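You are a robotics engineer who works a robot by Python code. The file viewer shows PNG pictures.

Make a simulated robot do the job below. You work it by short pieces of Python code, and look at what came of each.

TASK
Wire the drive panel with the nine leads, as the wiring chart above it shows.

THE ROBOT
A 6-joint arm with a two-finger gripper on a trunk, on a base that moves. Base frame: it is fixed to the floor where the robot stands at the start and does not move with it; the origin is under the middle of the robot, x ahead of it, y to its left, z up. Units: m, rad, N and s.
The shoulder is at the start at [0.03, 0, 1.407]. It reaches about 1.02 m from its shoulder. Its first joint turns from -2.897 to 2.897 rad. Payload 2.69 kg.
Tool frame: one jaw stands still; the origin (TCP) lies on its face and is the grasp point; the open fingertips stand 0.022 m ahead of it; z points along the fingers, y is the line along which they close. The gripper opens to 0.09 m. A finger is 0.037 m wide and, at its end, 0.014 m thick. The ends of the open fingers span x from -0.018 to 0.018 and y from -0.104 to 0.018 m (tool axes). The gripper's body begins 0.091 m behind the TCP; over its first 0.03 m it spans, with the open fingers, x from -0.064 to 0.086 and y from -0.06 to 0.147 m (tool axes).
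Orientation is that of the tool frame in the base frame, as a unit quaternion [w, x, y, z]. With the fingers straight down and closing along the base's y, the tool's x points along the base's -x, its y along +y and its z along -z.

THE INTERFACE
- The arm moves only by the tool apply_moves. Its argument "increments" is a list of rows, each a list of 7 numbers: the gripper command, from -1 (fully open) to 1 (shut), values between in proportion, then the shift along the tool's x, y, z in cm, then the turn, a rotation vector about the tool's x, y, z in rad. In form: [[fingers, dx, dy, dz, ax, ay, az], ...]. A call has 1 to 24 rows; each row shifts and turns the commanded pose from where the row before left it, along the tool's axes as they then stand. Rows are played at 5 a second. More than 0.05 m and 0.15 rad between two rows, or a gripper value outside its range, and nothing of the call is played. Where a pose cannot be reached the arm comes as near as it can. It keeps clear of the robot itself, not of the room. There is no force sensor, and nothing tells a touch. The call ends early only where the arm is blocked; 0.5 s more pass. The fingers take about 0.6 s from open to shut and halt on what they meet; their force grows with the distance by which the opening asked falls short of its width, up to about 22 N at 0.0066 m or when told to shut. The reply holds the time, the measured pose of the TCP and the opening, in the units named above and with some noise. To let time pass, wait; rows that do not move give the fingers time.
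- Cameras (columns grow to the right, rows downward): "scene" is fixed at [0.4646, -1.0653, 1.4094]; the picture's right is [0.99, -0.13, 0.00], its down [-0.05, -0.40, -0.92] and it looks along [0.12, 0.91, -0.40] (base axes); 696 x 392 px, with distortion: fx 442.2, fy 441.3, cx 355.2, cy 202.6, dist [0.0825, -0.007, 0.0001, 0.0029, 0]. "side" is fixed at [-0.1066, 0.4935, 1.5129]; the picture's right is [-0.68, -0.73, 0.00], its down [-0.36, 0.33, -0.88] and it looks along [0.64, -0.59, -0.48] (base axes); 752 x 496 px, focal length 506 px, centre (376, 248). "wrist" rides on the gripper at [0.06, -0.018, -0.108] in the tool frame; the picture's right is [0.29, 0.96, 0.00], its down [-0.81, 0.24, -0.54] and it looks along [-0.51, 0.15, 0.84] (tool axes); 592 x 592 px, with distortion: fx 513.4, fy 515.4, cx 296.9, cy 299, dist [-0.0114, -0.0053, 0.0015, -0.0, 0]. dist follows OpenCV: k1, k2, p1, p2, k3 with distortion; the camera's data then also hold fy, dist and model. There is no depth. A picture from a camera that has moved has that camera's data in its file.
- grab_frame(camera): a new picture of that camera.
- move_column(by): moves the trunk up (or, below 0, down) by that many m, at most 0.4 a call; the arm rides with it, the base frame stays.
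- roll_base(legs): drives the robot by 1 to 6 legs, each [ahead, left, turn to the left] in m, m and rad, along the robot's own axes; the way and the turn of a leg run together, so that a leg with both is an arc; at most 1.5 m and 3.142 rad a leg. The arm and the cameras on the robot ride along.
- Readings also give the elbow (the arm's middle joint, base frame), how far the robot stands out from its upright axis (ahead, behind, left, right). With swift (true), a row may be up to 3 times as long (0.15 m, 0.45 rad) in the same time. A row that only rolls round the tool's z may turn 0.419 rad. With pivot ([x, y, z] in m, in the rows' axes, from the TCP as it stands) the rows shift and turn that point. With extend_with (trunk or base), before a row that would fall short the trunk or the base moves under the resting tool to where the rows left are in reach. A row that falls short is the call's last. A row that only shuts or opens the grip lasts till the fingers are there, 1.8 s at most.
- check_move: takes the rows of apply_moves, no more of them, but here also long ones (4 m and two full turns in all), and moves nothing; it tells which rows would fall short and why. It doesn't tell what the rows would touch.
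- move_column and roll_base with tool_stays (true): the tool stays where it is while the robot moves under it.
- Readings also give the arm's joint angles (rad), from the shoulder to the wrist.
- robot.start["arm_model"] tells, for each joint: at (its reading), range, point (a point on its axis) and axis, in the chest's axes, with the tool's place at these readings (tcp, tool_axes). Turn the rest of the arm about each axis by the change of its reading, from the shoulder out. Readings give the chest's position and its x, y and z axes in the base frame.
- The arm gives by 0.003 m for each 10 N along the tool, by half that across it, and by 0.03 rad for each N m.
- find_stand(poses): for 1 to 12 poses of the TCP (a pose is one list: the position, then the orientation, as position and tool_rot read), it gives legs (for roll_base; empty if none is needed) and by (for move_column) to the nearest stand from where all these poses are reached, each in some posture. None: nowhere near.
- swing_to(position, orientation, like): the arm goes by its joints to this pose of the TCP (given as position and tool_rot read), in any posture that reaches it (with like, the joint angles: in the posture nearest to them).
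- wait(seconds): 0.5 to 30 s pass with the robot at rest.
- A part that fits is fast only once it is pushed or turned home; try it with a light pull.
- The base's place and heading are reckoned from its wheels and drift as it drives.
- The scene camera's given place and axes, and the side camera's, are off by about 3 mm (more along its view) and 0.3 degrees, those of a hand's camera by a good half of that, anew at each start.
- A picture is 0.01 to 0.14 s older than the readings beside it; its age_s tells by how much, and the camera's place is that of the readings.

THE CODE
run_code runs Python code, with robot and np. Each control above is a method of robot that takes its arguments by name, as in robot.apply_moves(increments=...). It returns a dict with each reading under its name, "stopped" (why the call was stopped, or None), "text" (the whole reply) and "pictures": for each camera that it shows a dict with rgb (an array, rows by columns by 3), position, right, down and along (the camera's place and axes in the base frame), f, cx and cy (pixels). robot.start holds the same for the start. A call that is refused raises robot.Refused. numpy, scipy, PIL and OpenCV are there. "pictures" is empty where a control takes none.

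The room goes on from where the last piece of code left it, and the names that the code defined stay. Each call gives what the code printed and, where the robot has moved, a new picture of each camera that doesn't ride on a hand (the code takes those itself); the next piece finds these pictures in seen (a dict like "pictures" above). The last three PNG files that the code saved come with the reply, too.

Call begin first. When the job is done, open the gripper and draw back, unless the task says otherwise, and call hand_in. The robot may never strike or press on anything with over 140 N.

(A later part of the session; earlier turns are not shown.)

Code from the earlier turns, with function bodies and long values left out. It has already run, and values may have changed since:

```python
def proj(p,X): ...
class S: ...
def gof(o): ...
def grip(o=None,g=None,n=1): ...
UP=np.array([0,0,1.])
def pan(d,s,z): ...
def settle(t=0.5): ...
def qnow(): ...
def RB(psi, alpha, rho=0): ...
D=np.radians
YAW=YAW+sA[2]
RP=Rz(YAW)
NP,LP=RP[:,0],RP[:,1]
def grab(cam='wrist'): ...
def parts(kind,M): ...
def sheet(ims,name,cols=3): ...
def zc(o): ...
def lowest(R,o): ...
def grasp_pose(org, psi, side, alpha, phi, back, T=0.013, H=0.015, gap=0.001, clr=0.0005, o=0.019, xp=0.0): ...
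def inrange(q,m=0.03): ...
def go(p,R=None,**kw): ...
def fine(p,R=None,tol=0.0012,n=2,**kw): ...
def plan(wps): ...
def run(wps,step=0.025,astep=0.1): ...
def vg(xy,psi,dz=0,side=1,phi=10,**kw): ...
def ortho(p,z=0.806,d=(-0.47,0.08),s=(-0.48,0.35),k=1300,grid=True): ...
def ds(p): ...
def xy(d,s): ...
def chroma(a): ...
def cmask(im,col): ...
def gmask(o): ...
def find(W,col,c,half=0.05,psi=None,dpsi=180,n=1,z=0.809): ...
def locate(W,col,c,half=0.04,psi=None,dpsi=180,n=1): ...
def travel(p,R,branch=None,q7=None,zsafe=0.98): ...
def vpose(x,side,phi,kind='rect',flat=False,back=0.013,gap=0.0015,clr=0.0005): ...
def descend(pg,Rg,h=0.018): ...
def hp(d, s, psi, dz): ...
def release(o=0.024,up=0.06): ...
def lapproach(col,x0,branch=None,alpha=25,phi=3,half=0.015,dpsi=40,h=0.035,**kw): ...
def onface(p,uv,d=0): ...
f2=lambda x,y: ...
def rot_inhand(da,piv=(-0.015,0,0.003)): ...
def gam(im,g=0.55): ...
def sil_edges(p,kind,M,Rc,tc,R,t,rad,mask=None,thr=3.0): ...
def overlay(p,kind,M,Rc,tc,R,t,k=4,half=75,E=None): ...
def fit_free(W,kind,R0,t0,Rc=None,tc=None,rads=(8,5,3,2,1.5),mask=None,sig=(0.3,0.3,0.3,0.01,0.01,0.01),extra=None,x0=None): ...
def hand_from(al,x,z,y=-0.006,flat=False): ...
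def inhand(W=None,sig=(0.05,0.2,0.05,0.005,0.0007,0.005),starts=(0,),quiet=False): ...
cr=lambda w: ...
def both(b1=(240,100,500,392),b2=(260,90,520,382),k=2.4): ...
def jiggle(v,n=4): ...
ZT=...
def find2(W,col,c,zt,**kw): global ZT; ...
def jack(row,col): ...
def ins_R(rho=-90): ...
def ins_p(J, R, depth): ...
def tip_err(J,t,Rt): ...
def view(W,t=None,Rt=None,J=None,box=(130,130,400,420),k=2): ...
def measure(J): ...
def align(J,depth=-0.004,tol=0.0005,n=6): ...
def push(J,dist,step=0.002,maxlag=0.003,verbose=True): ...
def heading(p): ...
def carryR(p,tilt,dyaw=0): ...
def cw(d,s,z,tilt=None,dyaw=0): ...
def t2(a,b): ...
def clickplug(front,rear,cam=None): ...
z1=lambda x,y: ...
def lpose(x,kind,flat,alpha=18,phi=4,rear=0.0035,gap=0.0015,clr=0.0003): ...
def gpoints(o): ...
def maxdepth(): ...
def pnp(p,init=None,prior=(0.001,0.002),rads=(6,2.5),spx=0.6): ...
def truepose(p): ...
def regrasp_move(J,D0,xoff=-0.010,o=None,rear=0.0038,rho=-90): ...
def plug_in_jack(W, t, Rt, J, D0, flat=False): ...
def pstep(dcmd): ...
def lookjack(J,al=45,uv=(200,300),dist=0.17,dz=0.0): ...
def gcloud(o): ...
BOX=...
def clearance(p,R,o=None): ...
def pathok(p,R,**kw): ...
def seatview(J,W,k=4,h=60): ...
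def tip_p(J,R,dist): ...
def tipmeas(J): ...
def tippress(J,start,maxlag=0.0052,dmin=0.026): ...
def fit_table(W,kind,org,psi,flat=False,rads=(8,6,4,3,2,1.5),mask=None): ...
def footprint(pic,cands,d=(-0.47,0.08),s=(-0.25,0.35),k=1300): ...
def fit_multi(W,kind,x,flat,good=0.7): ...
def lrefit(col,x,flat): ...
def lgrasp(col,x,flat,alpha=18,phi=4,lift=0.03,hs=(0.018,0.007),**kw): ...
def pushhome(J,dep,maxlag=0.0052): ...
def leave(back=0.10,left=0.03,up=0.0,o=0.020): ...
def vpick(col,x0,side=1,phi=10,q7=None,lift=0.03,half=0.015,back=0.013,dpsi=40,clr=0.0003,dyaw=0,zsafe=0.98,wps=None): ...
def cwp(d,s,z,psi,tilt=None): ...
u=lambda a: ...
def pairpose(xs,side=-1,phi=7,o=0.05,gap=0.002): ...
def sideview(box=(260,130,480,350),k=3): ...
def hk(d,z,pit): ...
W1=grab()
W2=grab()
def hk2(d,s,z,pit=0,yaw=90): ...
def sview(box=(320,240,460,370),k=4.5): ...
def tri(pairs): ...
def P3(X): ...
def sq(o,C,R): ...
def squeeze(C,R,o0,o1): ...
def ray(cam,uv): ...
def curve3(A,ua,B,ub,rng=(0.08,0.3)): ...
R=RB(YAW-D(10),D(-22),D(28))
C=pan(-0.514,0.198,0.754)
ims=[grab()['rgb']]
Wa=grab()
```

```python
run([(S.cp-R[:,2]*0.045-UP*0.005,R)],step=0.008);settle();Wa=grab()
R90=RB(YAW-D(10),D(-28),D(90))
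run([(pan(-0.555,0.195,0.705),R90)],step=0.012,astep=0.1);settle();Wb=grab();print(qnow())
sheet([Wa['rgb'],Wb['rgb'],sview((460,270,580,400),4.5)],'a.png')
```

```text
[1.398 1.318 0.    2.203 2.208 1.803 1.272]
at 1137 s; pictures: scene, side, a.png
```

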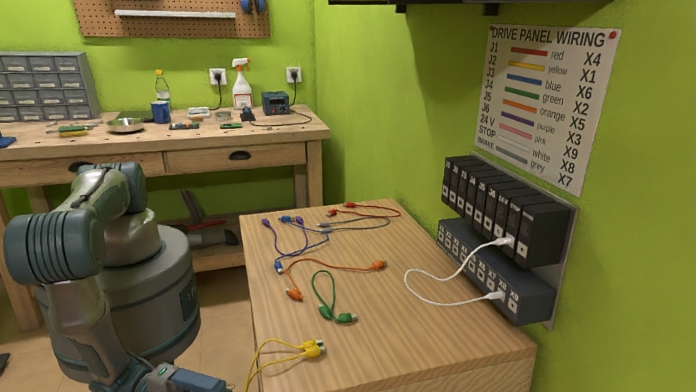

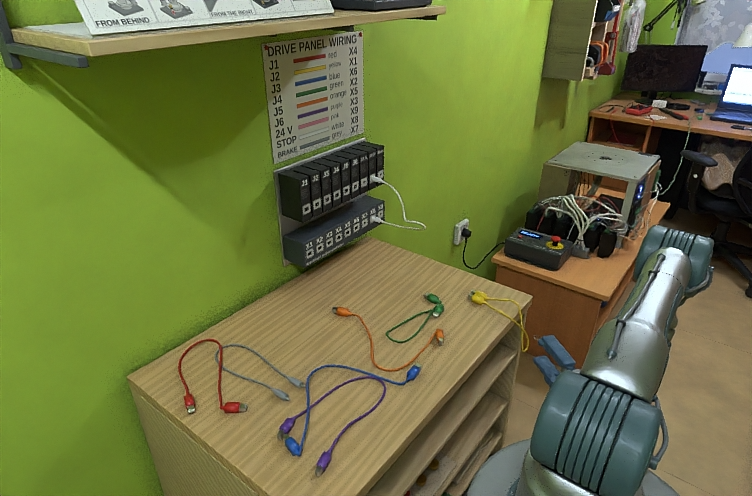

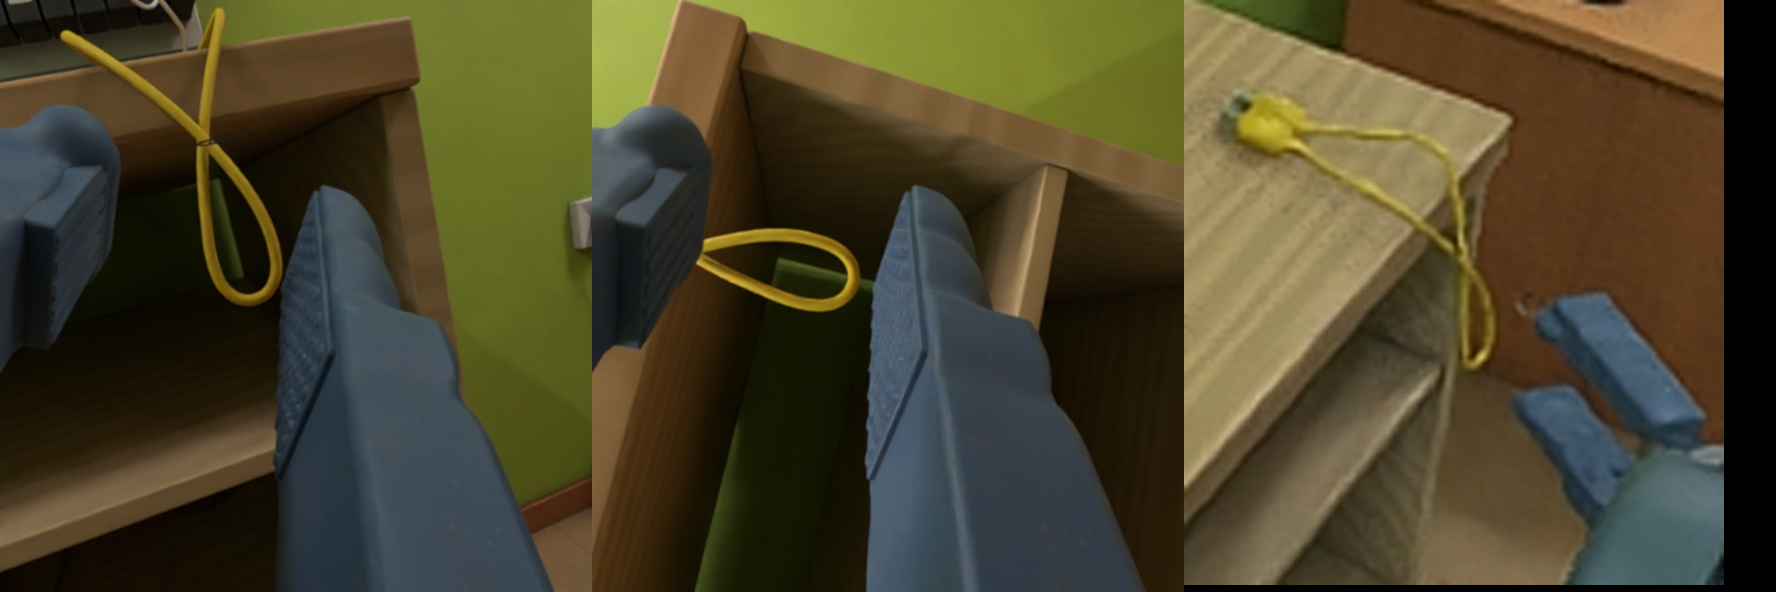

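```python
Lft=curve3(Wa,[(202,180),(207,230),(215,272),(228,294),(248,301)],Wb,[(258,258),(261,275),(256,295),(240,303),(215,305),(180,294),(145,279),(110,263)])
Rgt=curve3(Wa,[(228,168),(252,200),(272,245),(274,280)],Wb,[(112,247),(150,238),(190,234),(225,239),(250,252),(261,275),(256,295)])
X=np.vstack([Lft,Rgt]);n=np.linalg.svd(X-X.mean(0))[2];print(P3(X.mean(0)),n@RP)
print('tip',P3(tri([(Wa,(248,301)),(Wb,(260,280)),(S.B,(460+(1474-1184)/4.5,270+367/4.5))])),'cross',P3(tri([(Wa,(205,140)),(S.B,(460+(1462-1184)/4.5,270+256/4.5))])))
```

```text
(202, 180) [-0.5109  0.1953  0.7503] 0.1
(207, 230) [-0.5176  0.1922  0.7355] 0.1
(215, 272) [-0.4019  0.2026  0.7075] 0.0
(228, 294) [-0.4967  0.1958  0.7112] 0.2
(248, 301) [-0.5036  0.201   0.7082] 0.2
(228, 168) [-0.4743  0.2105  0.7541] 0.0
(252, 200) [-0.4611  0.2193  0.7402] 0.1
(272, 245) [-0.5301  0.2079  0.7275] 0.1
(274, 280) [-0.5087  0.2105  0.7137] 0.4
[-0.4894  0.2039  0.7276] [[ 0.9925 -0.0608 -0.106 ]
 [-0.0968  0.1382 -0.9857]
 [-0.0745 -0.9885 -0.1312]]
tip [-0.5013  0.2025  0.7078] cross [-0.4825  0.2056  0.7675]
at 1137 s; pictures: none, as the robot has not moved
```

```python
BOX['table']=([-0.47,-0.47,0.772],[0.065,0.302,0.8]);BOX['cside']=([-0.465,0.275,0],[0.065,0.302,0.8]);BOX['cab']=([-0.465,-0.47,0],[0.065,0.302,0.66])
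R=RB(YAW-D(3),D(-32),D(90));T_=pan(-0.503,0.2025,0.708)
pg=T_+R[:,2]*0.025+R[:,1]*0.002
grip(0.055)
wps=[(pg-R[:,2]*0.06+R[:,1]*0.008,R),(pg+R[:,1]*0.008,R),(pg,R)];print(plan(wps))
run(wps,step=0.008,astep=0.06);settle();ims=[grab()['rgb']]
for o in(0.04,0.028,0.016,0.008): grip(o,n=2)
ims.append(grab()['rgb']);print(grip(g=1,n=3));ims.append(grab()['rgb'])
sheet(ims,'a.png')
```

```text
(True, array([1.2041, 1.2964, 0.    , 2.1182, 2.3678, 1.7682, 1.3806]))
0.0
at 1146 s; pictures: scene, side, a.png
```

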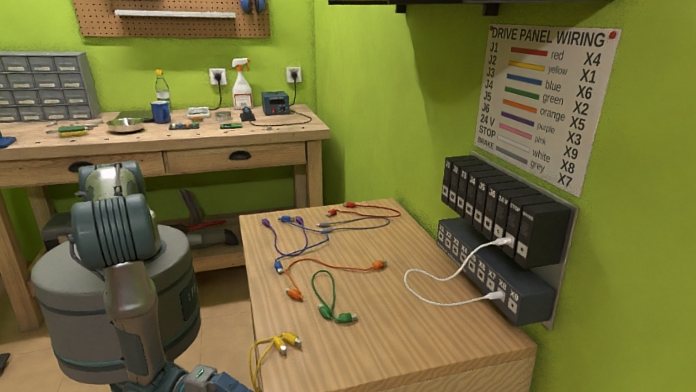

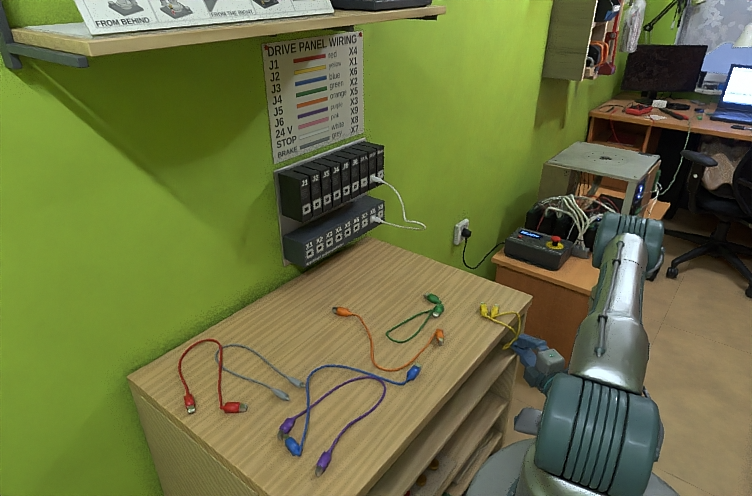

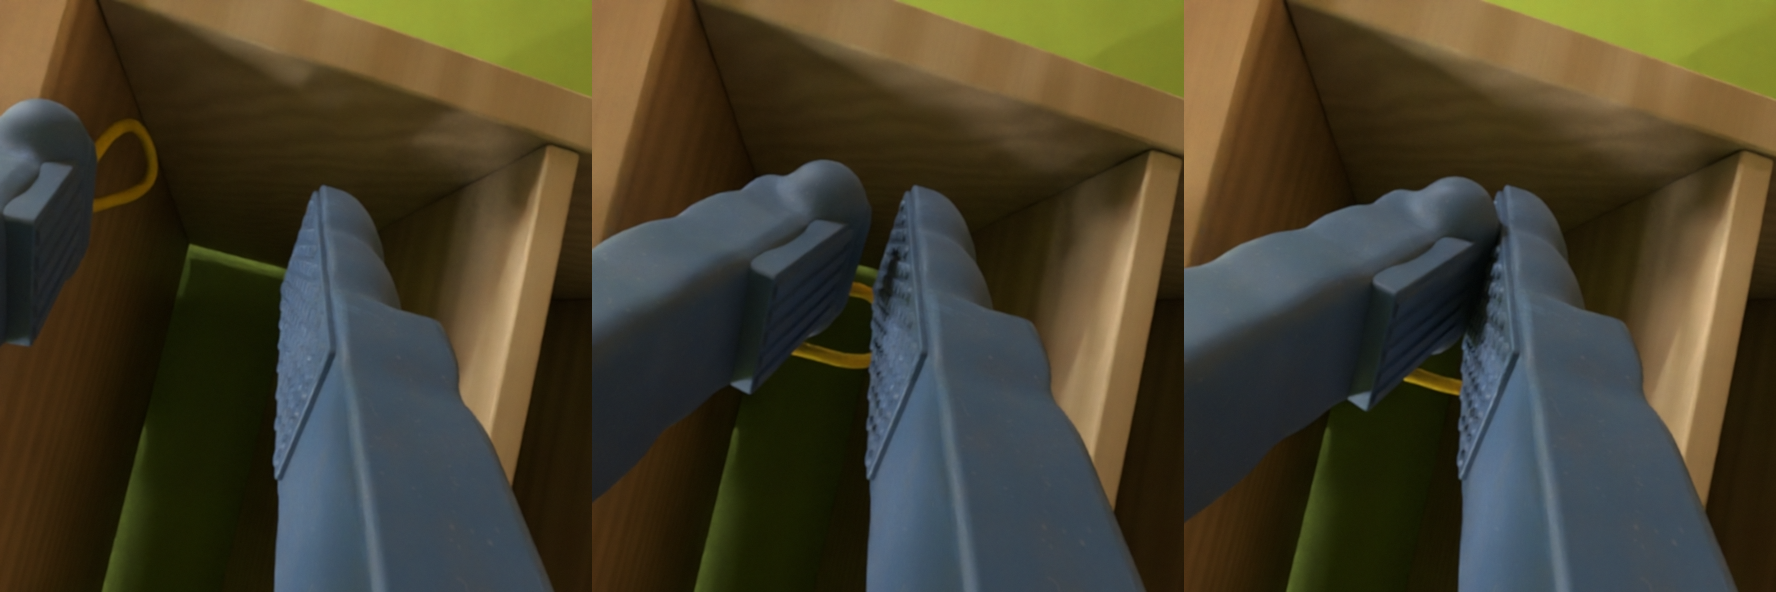

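```python
go(S.cp-NP*0.03+UP*0.006,step=0.004);settle();i1=sview((450,270,570,400),4.5)
go(S.cp-NP*0.05+UP*0.006,step=0.006);settle(1.0)
sheet([i1,sview((450,270,570,400),4.5),sideview((200,290,340,392),4.5)],'a.png')
```

```text
at 1152 s; pictures: scene, side, a.png
```

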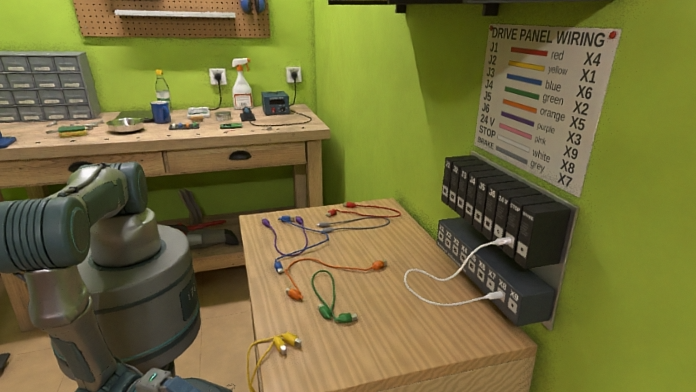

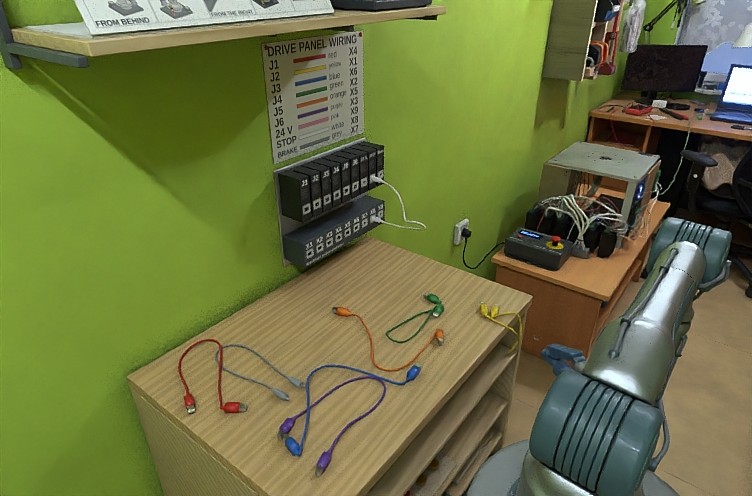

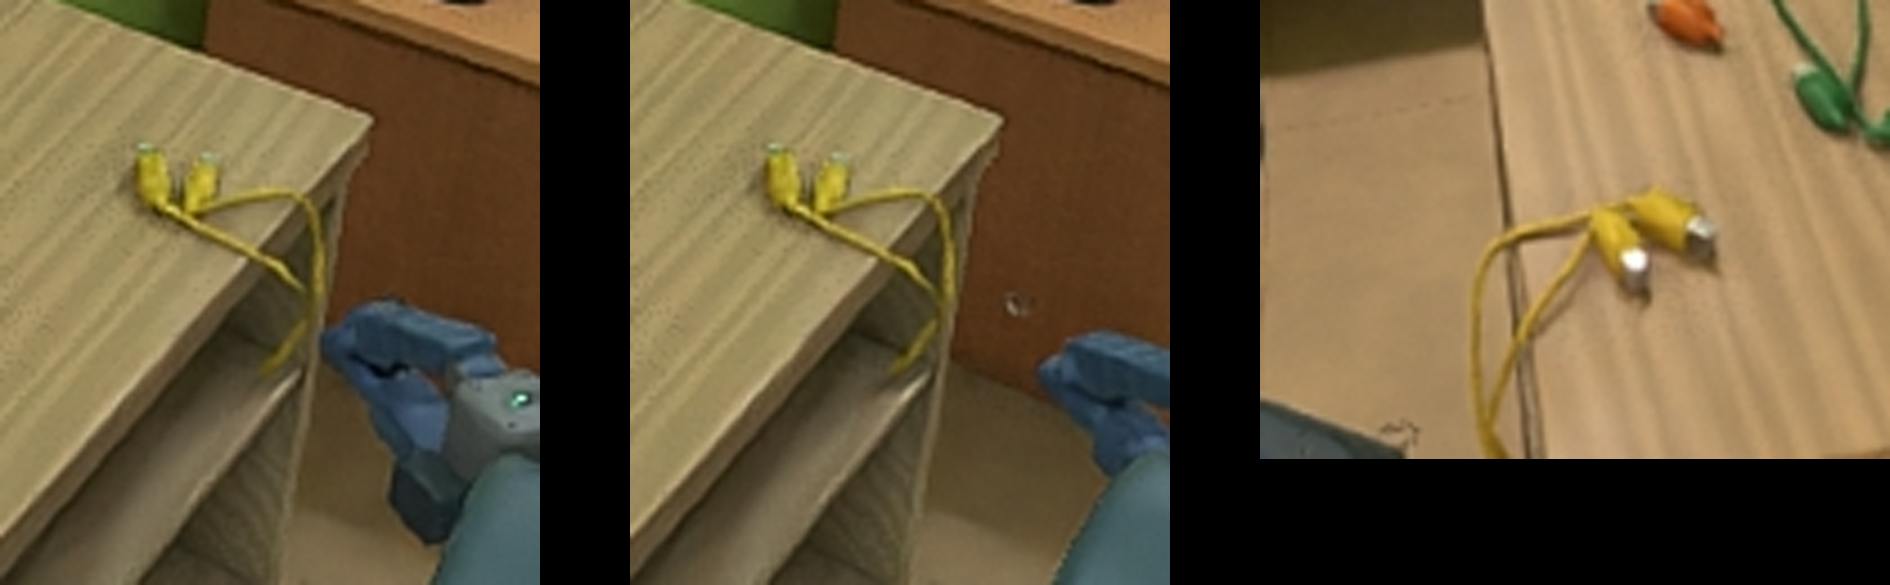

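```python
grip(0.06)
run([(pan(-0.62,0.22,0.76),RB(YAW,D(0),D(60))),(pan(-0.60,0.24,0.90),RB(YAW+D(10),D(40),D(10))),(pan(-0.47,0.22,0.94),RB(YAW+D(60),D(85),0)),(pan(-0.41,0.20,0.90),RB(D(125),D(90),0))],step=0.025,astep=0.12);settle();print(qnow())
W=grab();L=locate(W,'yellow',xy(-0.405,0.19),0.04,D(-55),50,2)
sheet([W['rgb']]+[l[2] for l in L],'a.png')
```

```text
[0.778 0.532 0.    1.688 0.01  0.922 0.176]
yellow score 1.09 ds [-0.3948  0.1722] psi -41.6 up [(95, 0.68), (43, 0.3)]
yellow score 1.00 ds [-0.4229  0.1829] psi -67.2 up [(97, 0.7), (55, 0.37)]
at 1162 s; pictures: scene, side, a.png
```

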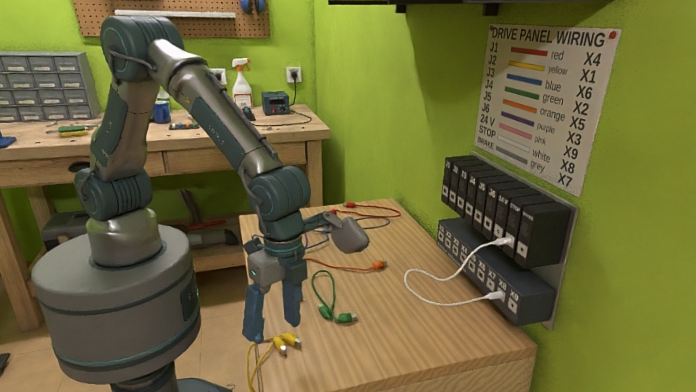

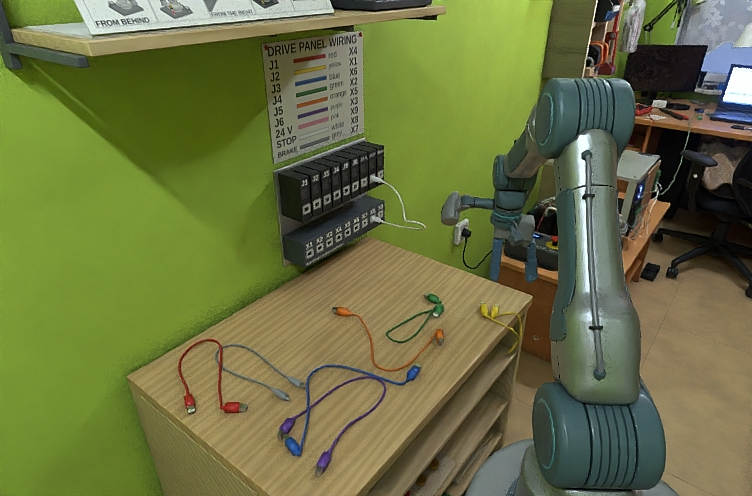

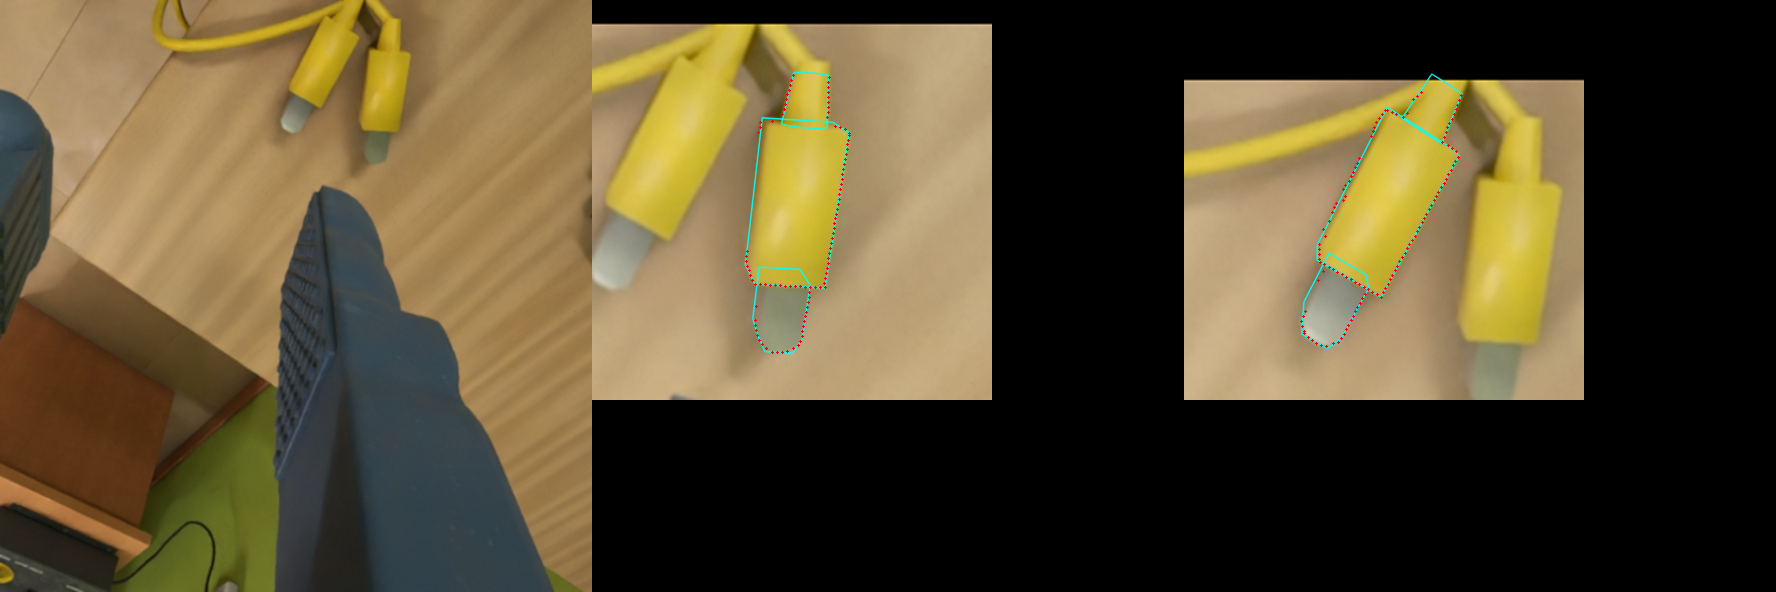

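```python
Bp=xy(-0.425,0.150)
def swp(a,rad=0.046,dz=0.0,o=0.05):
    ps=max(a,-33);R=RB(D(ps),D(90),D(-3));c=Bp+u(D(a))*rad+u(D(ps))*(0.010 if a<-45 else 0.0)
    return np.r_[c,ZT+0.0012-lowest(R,o).min()+dz]+np.r_[u(D(ps-90)),0]*0.005,R
grip(0.05)
p_,R_=swp(-76,dz=0.06)
wps=[(p_+[0,0,0.03],RB(D(45),D(90),0)),(p_,R_),swp(-76,dz=0.02)];print(plan(wps));run(wps,step=0.02,astep=0.13);settle();W1=grab()
run([swp(-76)]+[swp(a,rad=r_) for a,r_ in[(-60,0.044),(-45,0.042),(-30,0.038),(-15,0.036),(0,0.036),(10,0.036)]],step=0.004,astep=0.06);settle();W2=grab()
go(S.cp+[0,0,0.05]-NP*0.01,step=0.01);settle();W=grab()
sheet([W1['rgb'],W2['rgb'],W['rgb']],'a.png')
```

```text
(False, array([ 0.7655,  0.5527,  0.    ,  1.7138, -0.0669,  0.866 ,  2.9951]))
Traceback (most recent call last):
  File "code156", line 7, in <module>
    wps=[(p_+[0,0,0.03],RB(D(45),D(90),0)),(p_,R_),swp(-76,dz=0.02)];print(plan(wps));run(wps,step=0.02,astep=0.13);settle();W1=grab()
                                                                                      ~~~^^^^^^^^^^^^^^^^^^^^^^^^^^
  File "code31", line 10, in run
    if not ok: raise Fail('plan not ok %s'%q)
               ^^^^^^^^^^^^^^^^^^^^^^^^^^^^^^
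Fail: plan not ok [ 0.7655  0.5527  0.      1.7138 -0.0669  0.866   2.9951]
at 1163 s; pictures: scene, side
```

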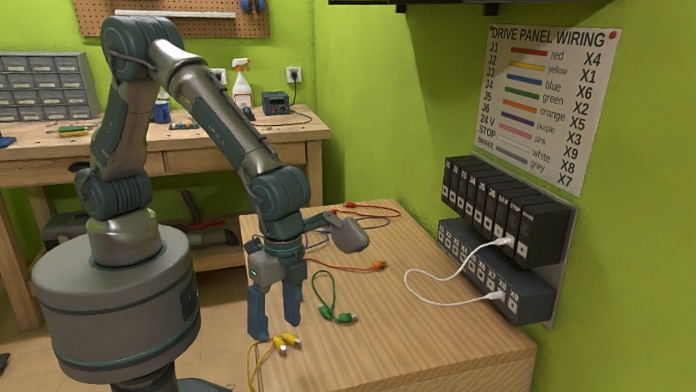

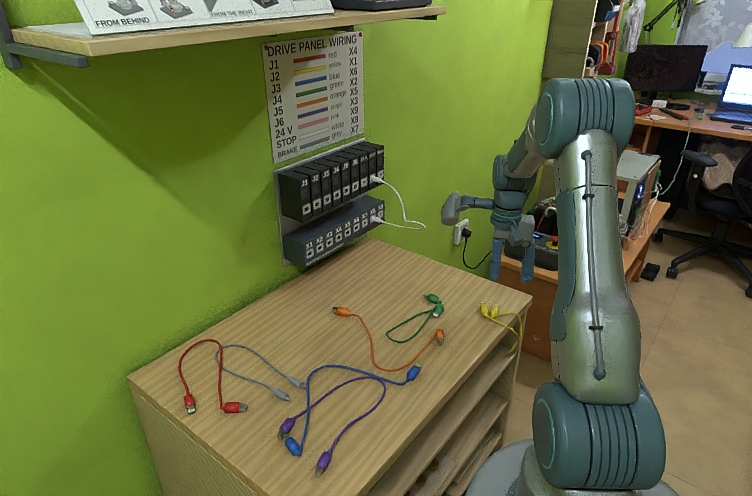

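```python
def swp(a,rad=0.046,dz=0.0,o=0.05):
    ps=max(a,-28);R=RB(D(ps),D(90),D(-3));c=Bp+u(D(a))*rad+u(D(ps))*(0.010 if a<-45 else 0.0)
    return np.r_[c,ZT+0.0012-lowest(R,o).min()+dz]+np.r_[u(D(ps-90)),0]*0.005,R
p_,R_=swp(-76,dz=0.06)
wps=[(p_+[0,0,0.03],RB(D(45),D(90),0)),(p_,R_),swp(-76,dz=0.02)];print(plan(wps));run(wps,step=0.02,astep=0.13);settle();W1=grab()
run([swp(-76)]+[swp(a,rad=r_) for a,r_ in[(-60,0.044),(-45,0.042),(-30,0.038),(-15,0.036),(0,0.036),(10,0.036)]],step=0.004,astep=0.06);settle();W2=grab()
go(S.cp+[0,0,0.05]-NP*0.01,step=0.01);settle();W=grab()
sheet([W1['rgb'],W2['rgb'],W['rgb']],'a.png')
```

```text
(True, array([ 0.7642,  0.6092,  0.    ,  1.7415, -0.0711,  0.7776,  2.9164]))
at 1178 s; pictures: scene, side, a.png
```

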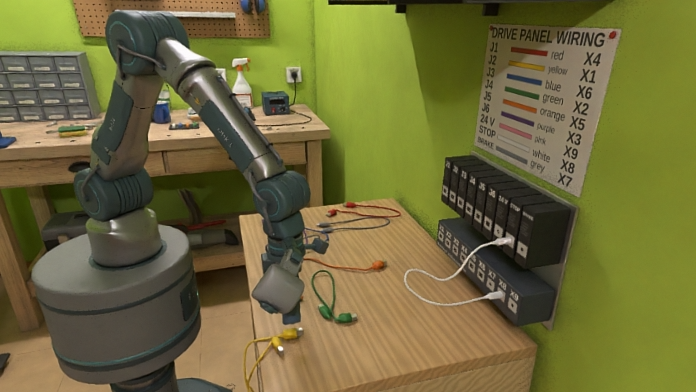

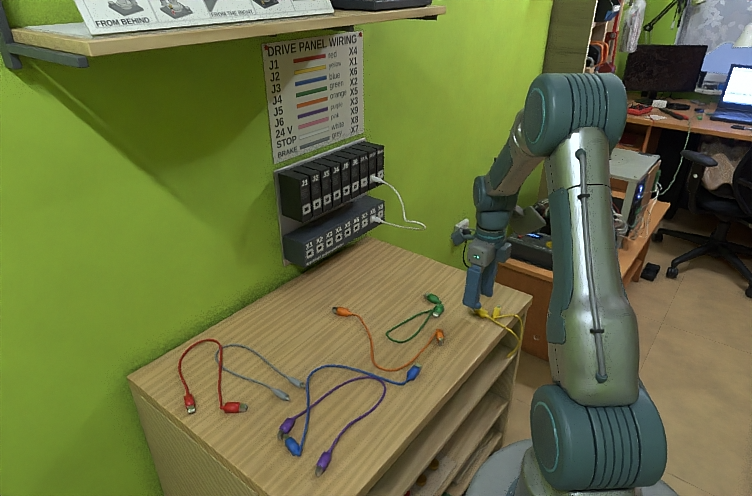

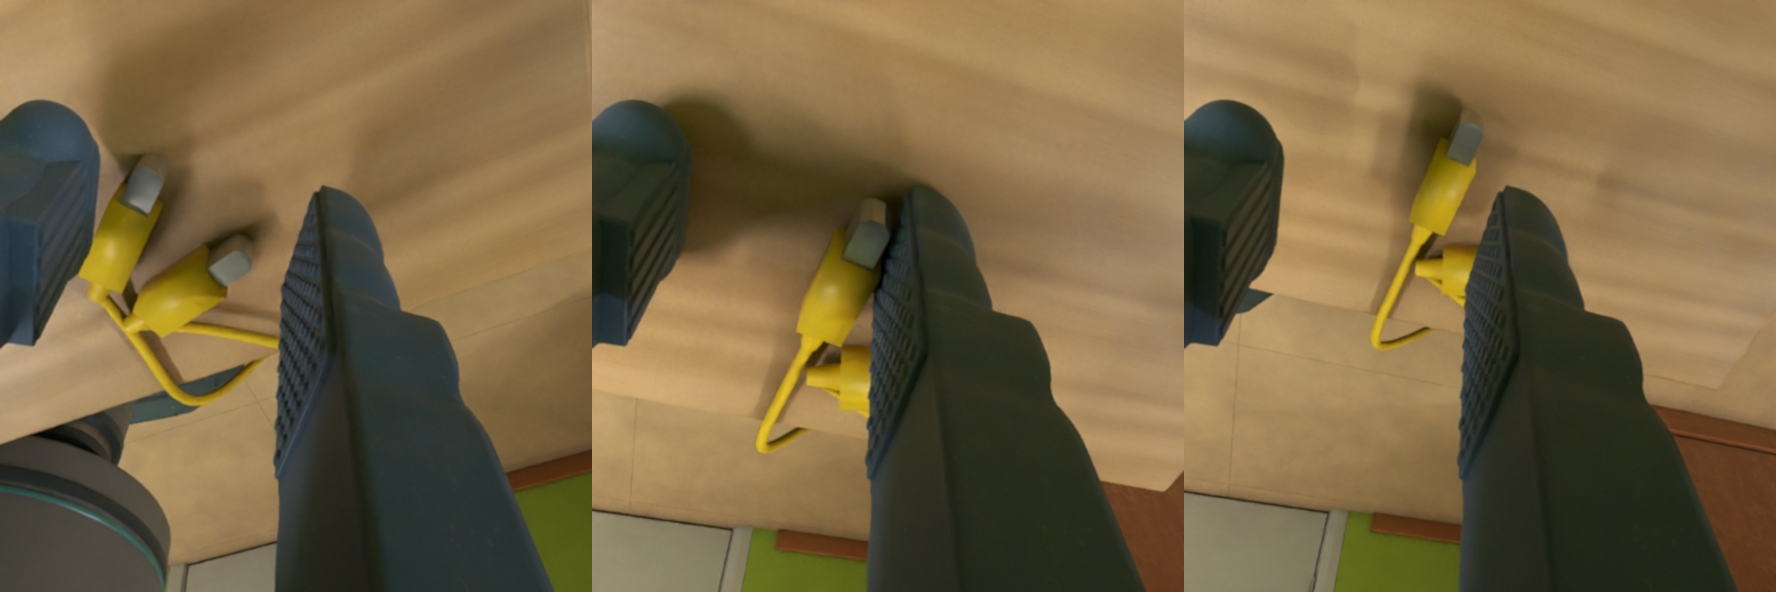

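```python
go(np.r_[xy(-0.40,0.215),S.cp[2]],step=0.01);settle();W=grab()
x2=locate(W,'yellow',xy(-0.425,0.172),0.02,D(-70),30,1)[0][0];x1=locate(W,'yellow',xy(-0.40,0.147),0.02,D(5),30,1)[0][0]
Bp=x2[:2]-0.035*u(x2[2]);a0=np.degrees(x2[2])
def swp(a,dz=0.0,o=0.05):
    ps=max(a,-28);R=RB(D(ps),D(90),D(-3));T=Bp+u(D(a))*0.046+u(D(a-90))*0.004
    back=np.interp(a,[a0-12,-30,-10],[-0.004,0.006,0.016])
    return np.r_[T-u(D(ps))*back+u(D(ps-90))*0.002,ZT+0.0012-lowest(R,o).min()+dz],R
run([swp(a0-9,0.03)],step=0.01,astep=0.1);settle();W1=grab()
run([swp(a0-9)]+[swp(a) for a in np.arange(a0,-14,10)]+[swp(-12)],step=0.004,astep=0.06);settle();W2=grab()
go(S.cp+[0,0,0.05],step=0.01);settle();W=grab()
sheet([W1['rgb'],W2['rgb'],W['rgb']],'a.png')
```

```text
yellow score 0.82 ds [-0.4226  0.179 ] psi -43.3 up [(25, 0.2), (24, 0.19)]
yellow score 0.50 ds [-0.389   0.1508] psi 13.0 up [(26, 0.22), (22, 0.16)]
at 1190 s; pictures: scene, side, a.png
```

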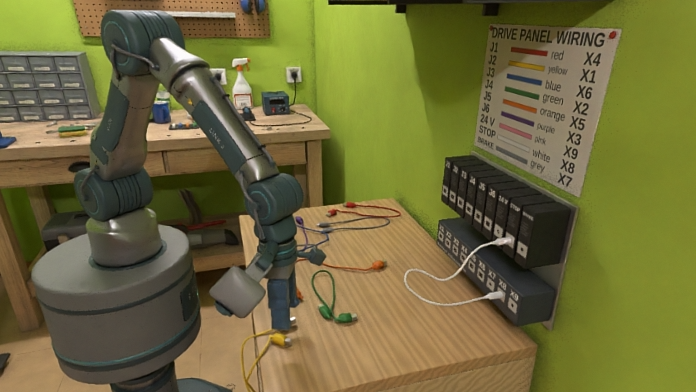

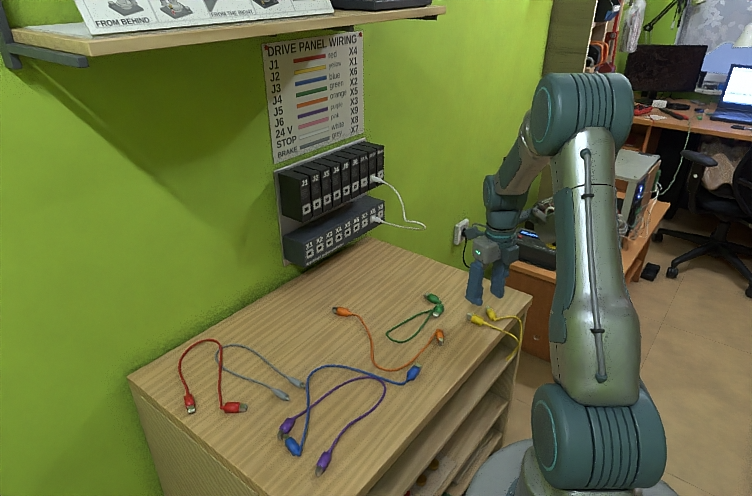

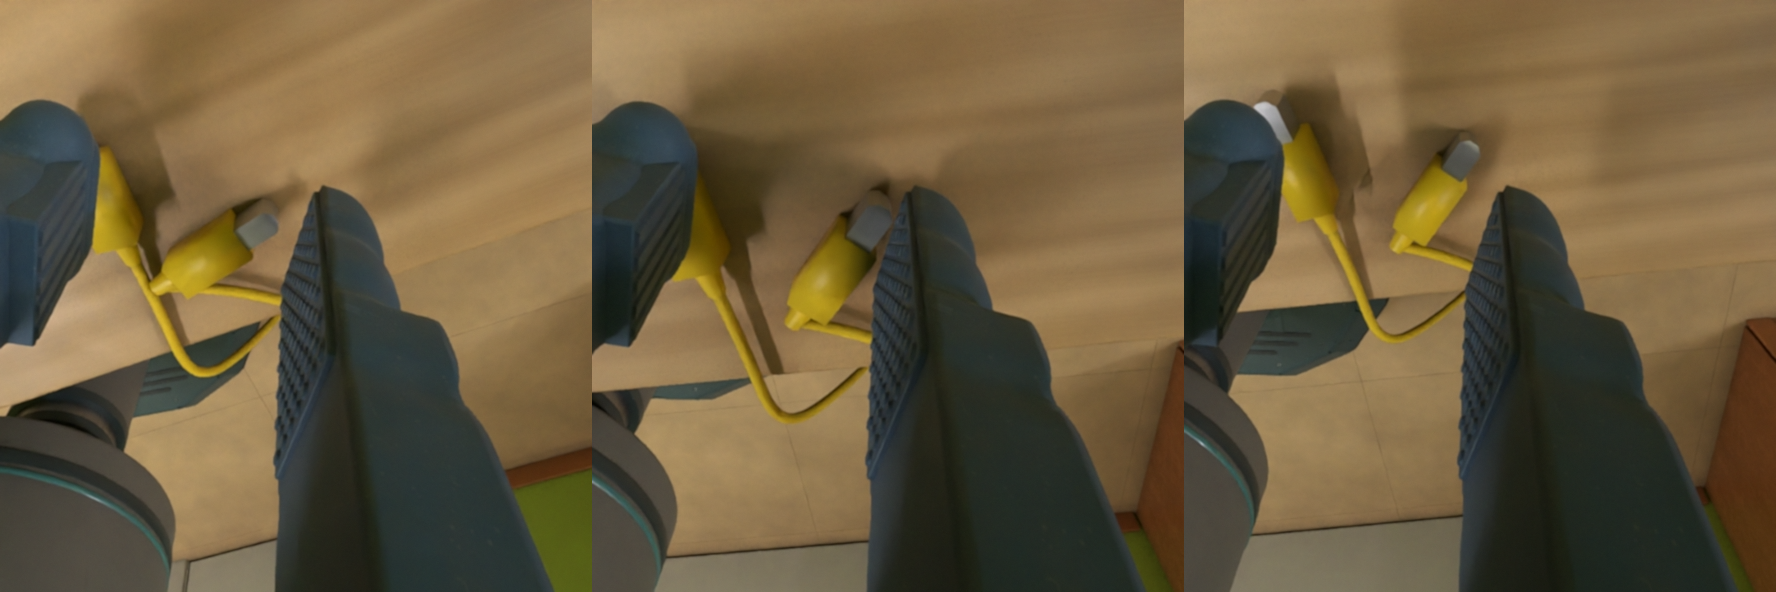

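```python
grip(0.075);go(np.r_[xy(-0.395,0.19),ZT+0.085],RB(D(0),D(90),D(-7)),step=0.01);settle();W=grab()
L=locate(W,'yellow',xy(-0.41,0.155),0.035,D(-5),60,2)
sheet([W['rgb']]+[l[2] for l in L],'a.png')
```

```text
yellow score 0.94 ds [-0.4134  0.1659] psi -31.4 up [(109, 0.78), (61, 0.42)]
yellow score 0.94 ds [-0.403   0.1228] psi 8.8 flat [(24, 0.15), (26, 0.16)]
at 1192 s; pictures: scene, side, a.png
```

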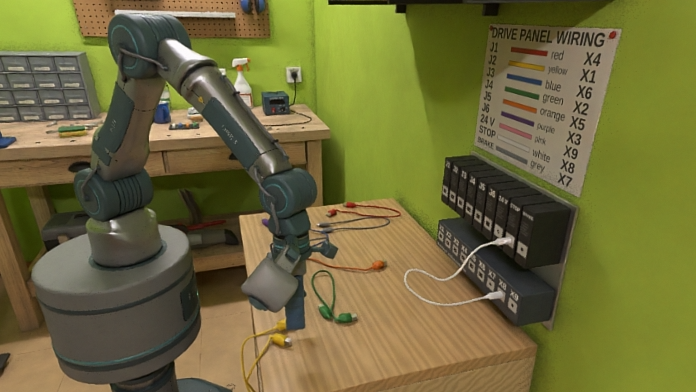

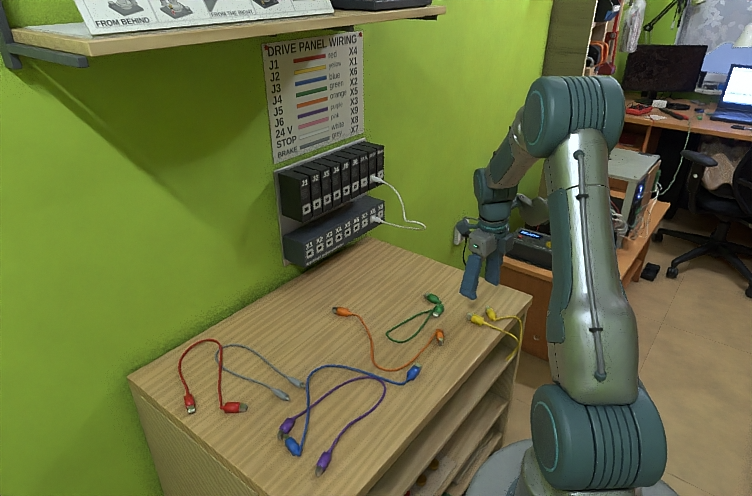

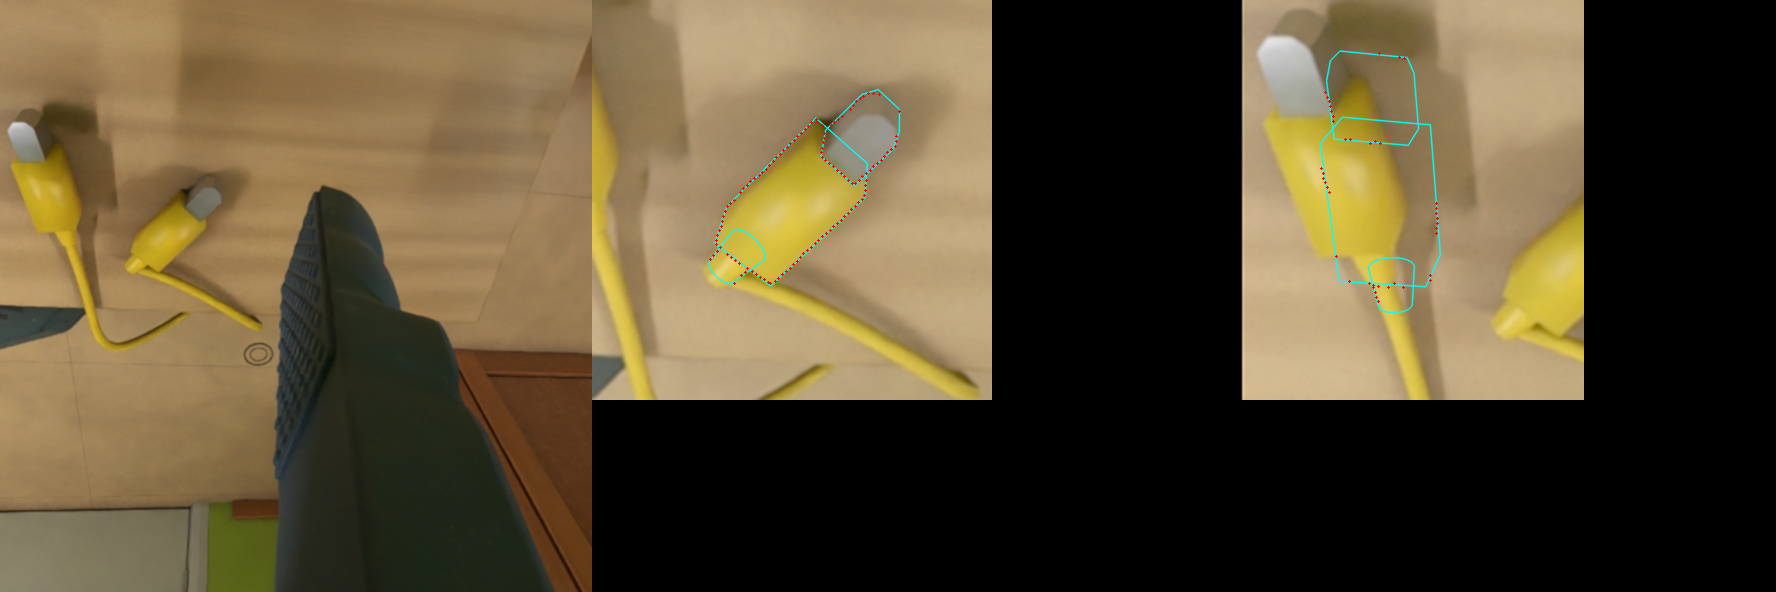

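```python
x2=L[0][0];x1,qq,im=fit_multi(W,'rect',np.r_[xy(-0.404,0.113),D(21)],False);print(ds(x1),np.degrees(x1[2]),qq)
ps=D(2);a=u(ps);n=u(ps+np.pi/2)
pts=np.array([x[:2]-u(x[2])*l+u(x[2]+np.pi/2)*w for x in(x1,x2) for l,w0 in((-0.013,0.004),(0,0.0065),(0.026,0.0065)) for w in(-w0,w0)])
lo,hi=(pts@n).min(),(pts@n).max();ca=np.mean([(x[:2]-0.013*u(x[2]))@a for x in(x1,x2)])+0.005;print('span',hi-lo,[(x[:2]-0.013*u(x[2]))@a for x in(x1,x2)])
Rg=RB(ps,D(90),D(-7));zg=ZT+0.0006-lowest(Rg,0.05).min()
def pp(nn,dz=0): return np.r_[a*ca+n*(nn-0.002),zg+dz]
o0=hi-lo+0.008;grip(o0);fine(pp(lo-0.002,0.02),Rg,n=1);fine(pp(lo-0.002,0.004),Rg,n=1);go(S.cp-[0,0,0.004]);settle();ims=[grab()['rgb']]
off=S.cp-pp(lo-0.002)
for o in np.arange(o0-0.006,0.029,-0.006): go(pp(lo-0.002+(o0-o)*0.55)+off,Rg,g=gof(o),nmin=2)
settle();ims.append(grab()['rgb']);print(grip(g=1,n=3));ims.append(grab()['rgb'])
S.held=dict(col='yellow',x=np.r_[S.cp[:2]+n*0.015+a*0.013,ps],p=S.cp.copy(),R=S.cR.copy())
sheet(ims,'a.png')
```

```text
[-0.397   0.1137] 21.37700555404892 (89, 0.55)
span 0.07249712012039622 [np.float64(0.4085306037812631), np.float64(0.4003306915236109)]
0.0244
at 1212 s; pictures: scene, side, a.png
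```

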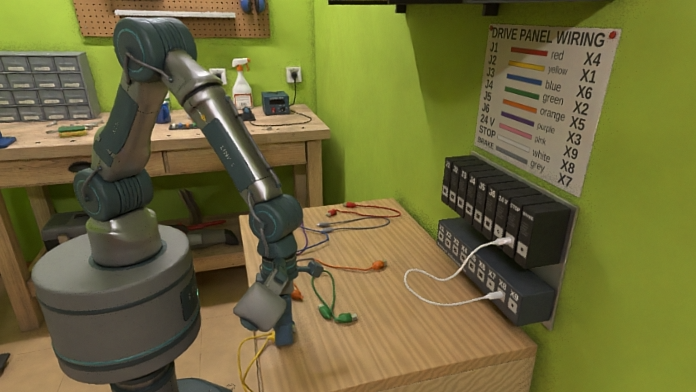

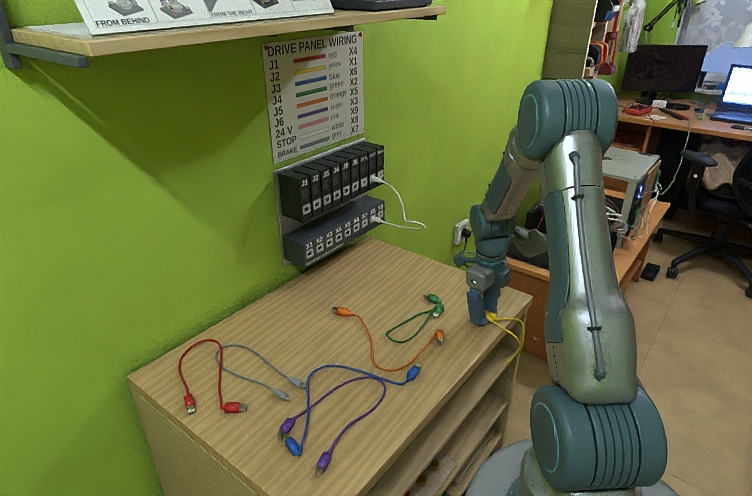

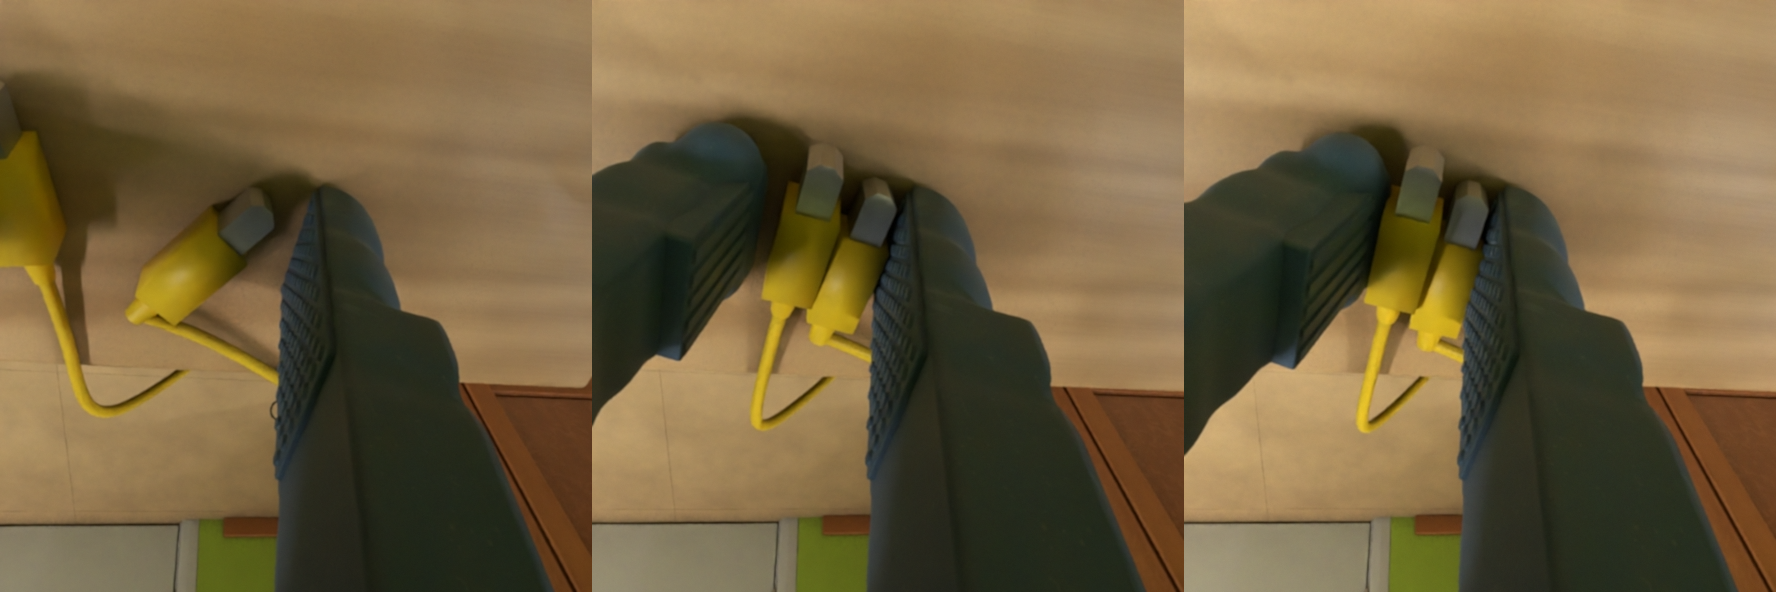

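```python
BOX['table']=([-0.47,-0.47,0],[0.055,0.302,0.8]);BOX.pop('cside');BOX.pop('cab')
p0=S.cp.copy();R0=S.cR.copy()
run([(p0+UP*0.02,R0),(p0+UP*0.04-NP*0.04,R0),(p0+UP*0.2-NP*0.05,R0),(pan(-0.20,0.08,1.01),RB(YAW,D(90),0))],step=0.015,astep=0.08);settle(1.5)
sheet([grab()['rgb'],sideview((280,180,420,330),4),sview((360,200,490,340),4.2)],'a.png')
```

```text
at 1224 s; pictures: scene, side, a.png
```

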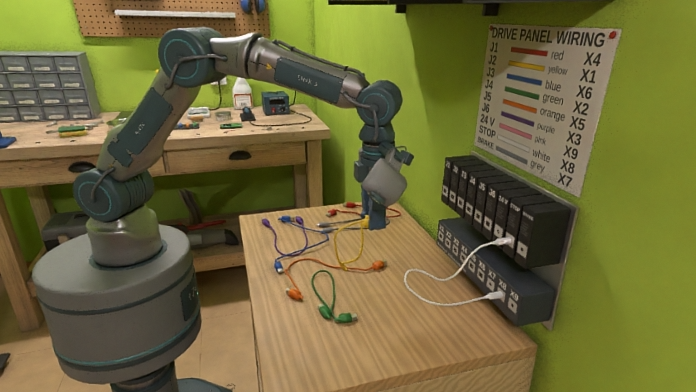

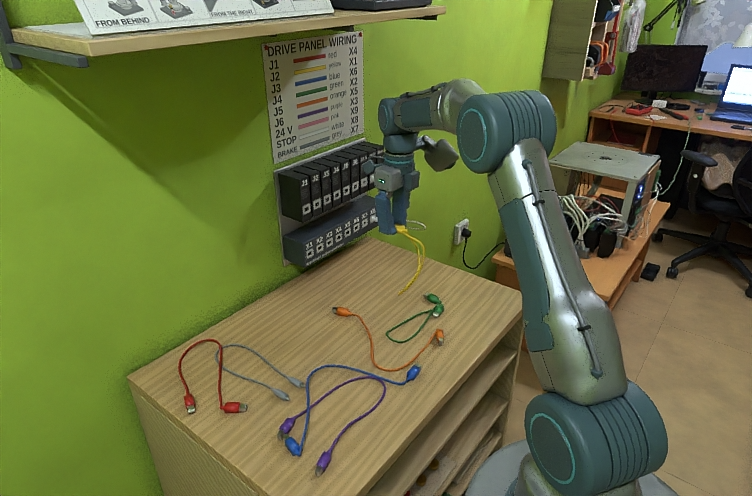

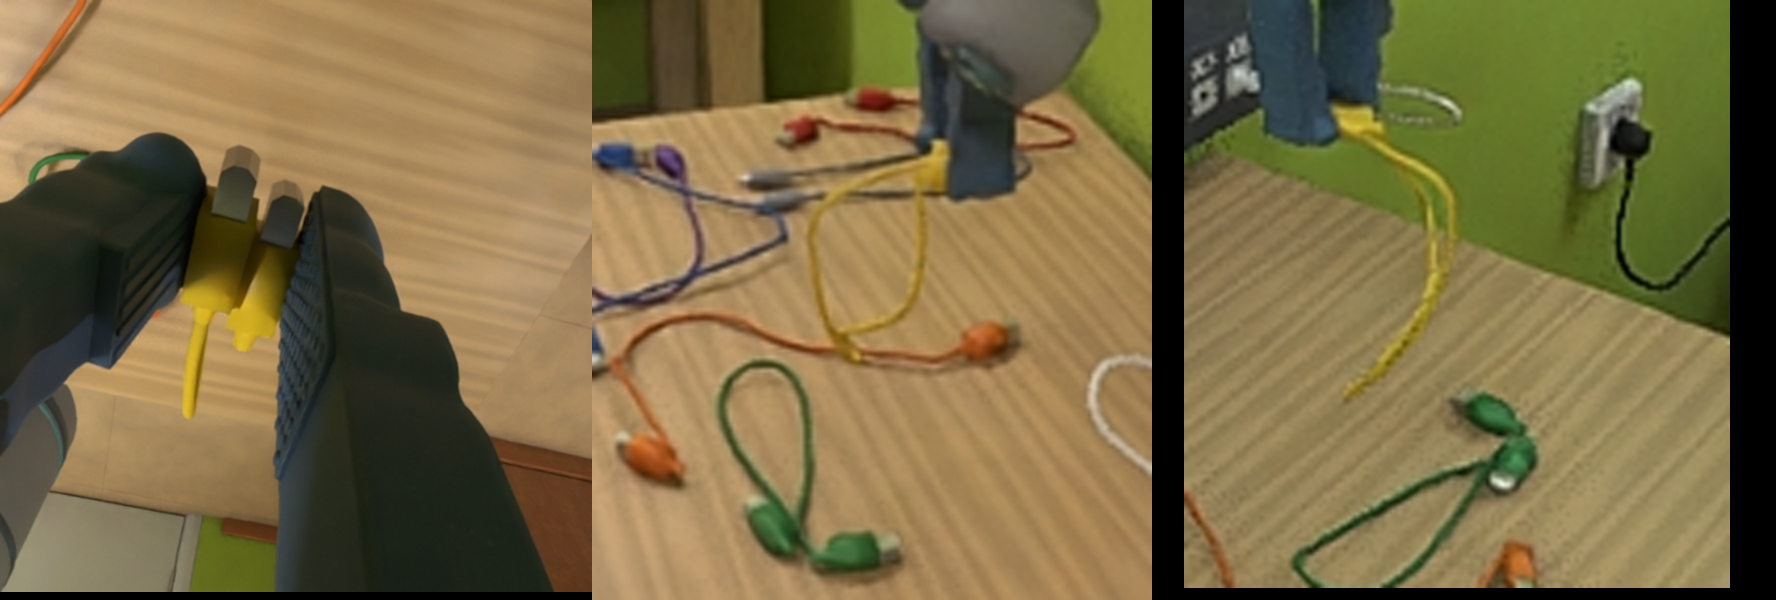

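```python
for nm,a_,b_ in[('tip',(398.8,294.3),(345.8,269.3)),('cross',(417.4,273.8),(340.8,263)),('foldL',(418.5,250),(335,236)),('foldR',(424,252),(362,250))]:
    X=tri([(S.B,a_),(S.A,b_)]);print(nm,P3(X),'tool',(S.cR.T@(X-S.cp)).round(3),proj(S.B,X).round(1),proj(S.A,X).round(1))
```

```text
tip [-0.2525  0.0286  0.8612] tool [-0.052 -0.051  0.149] [399.3 294.7] [346.3 268.9]
cross [-0.2746  0.0684  0.9052] tool [-0.075 -0.012  0.105] [417.9 274.2] [341.3 262.6]
foldL [-0.2822  0.0604  0.9708] tool [-0.082 -0.02   0.039] [419.9 251.4] [336.5 234.6]
foldR [-0.2508  0.1111  0.9461] tool [-0.051  0.031  0.064] [420.3 248.1] [357.7 254.1]
at 1224 s; pictures: none, as the robot has not moved
```

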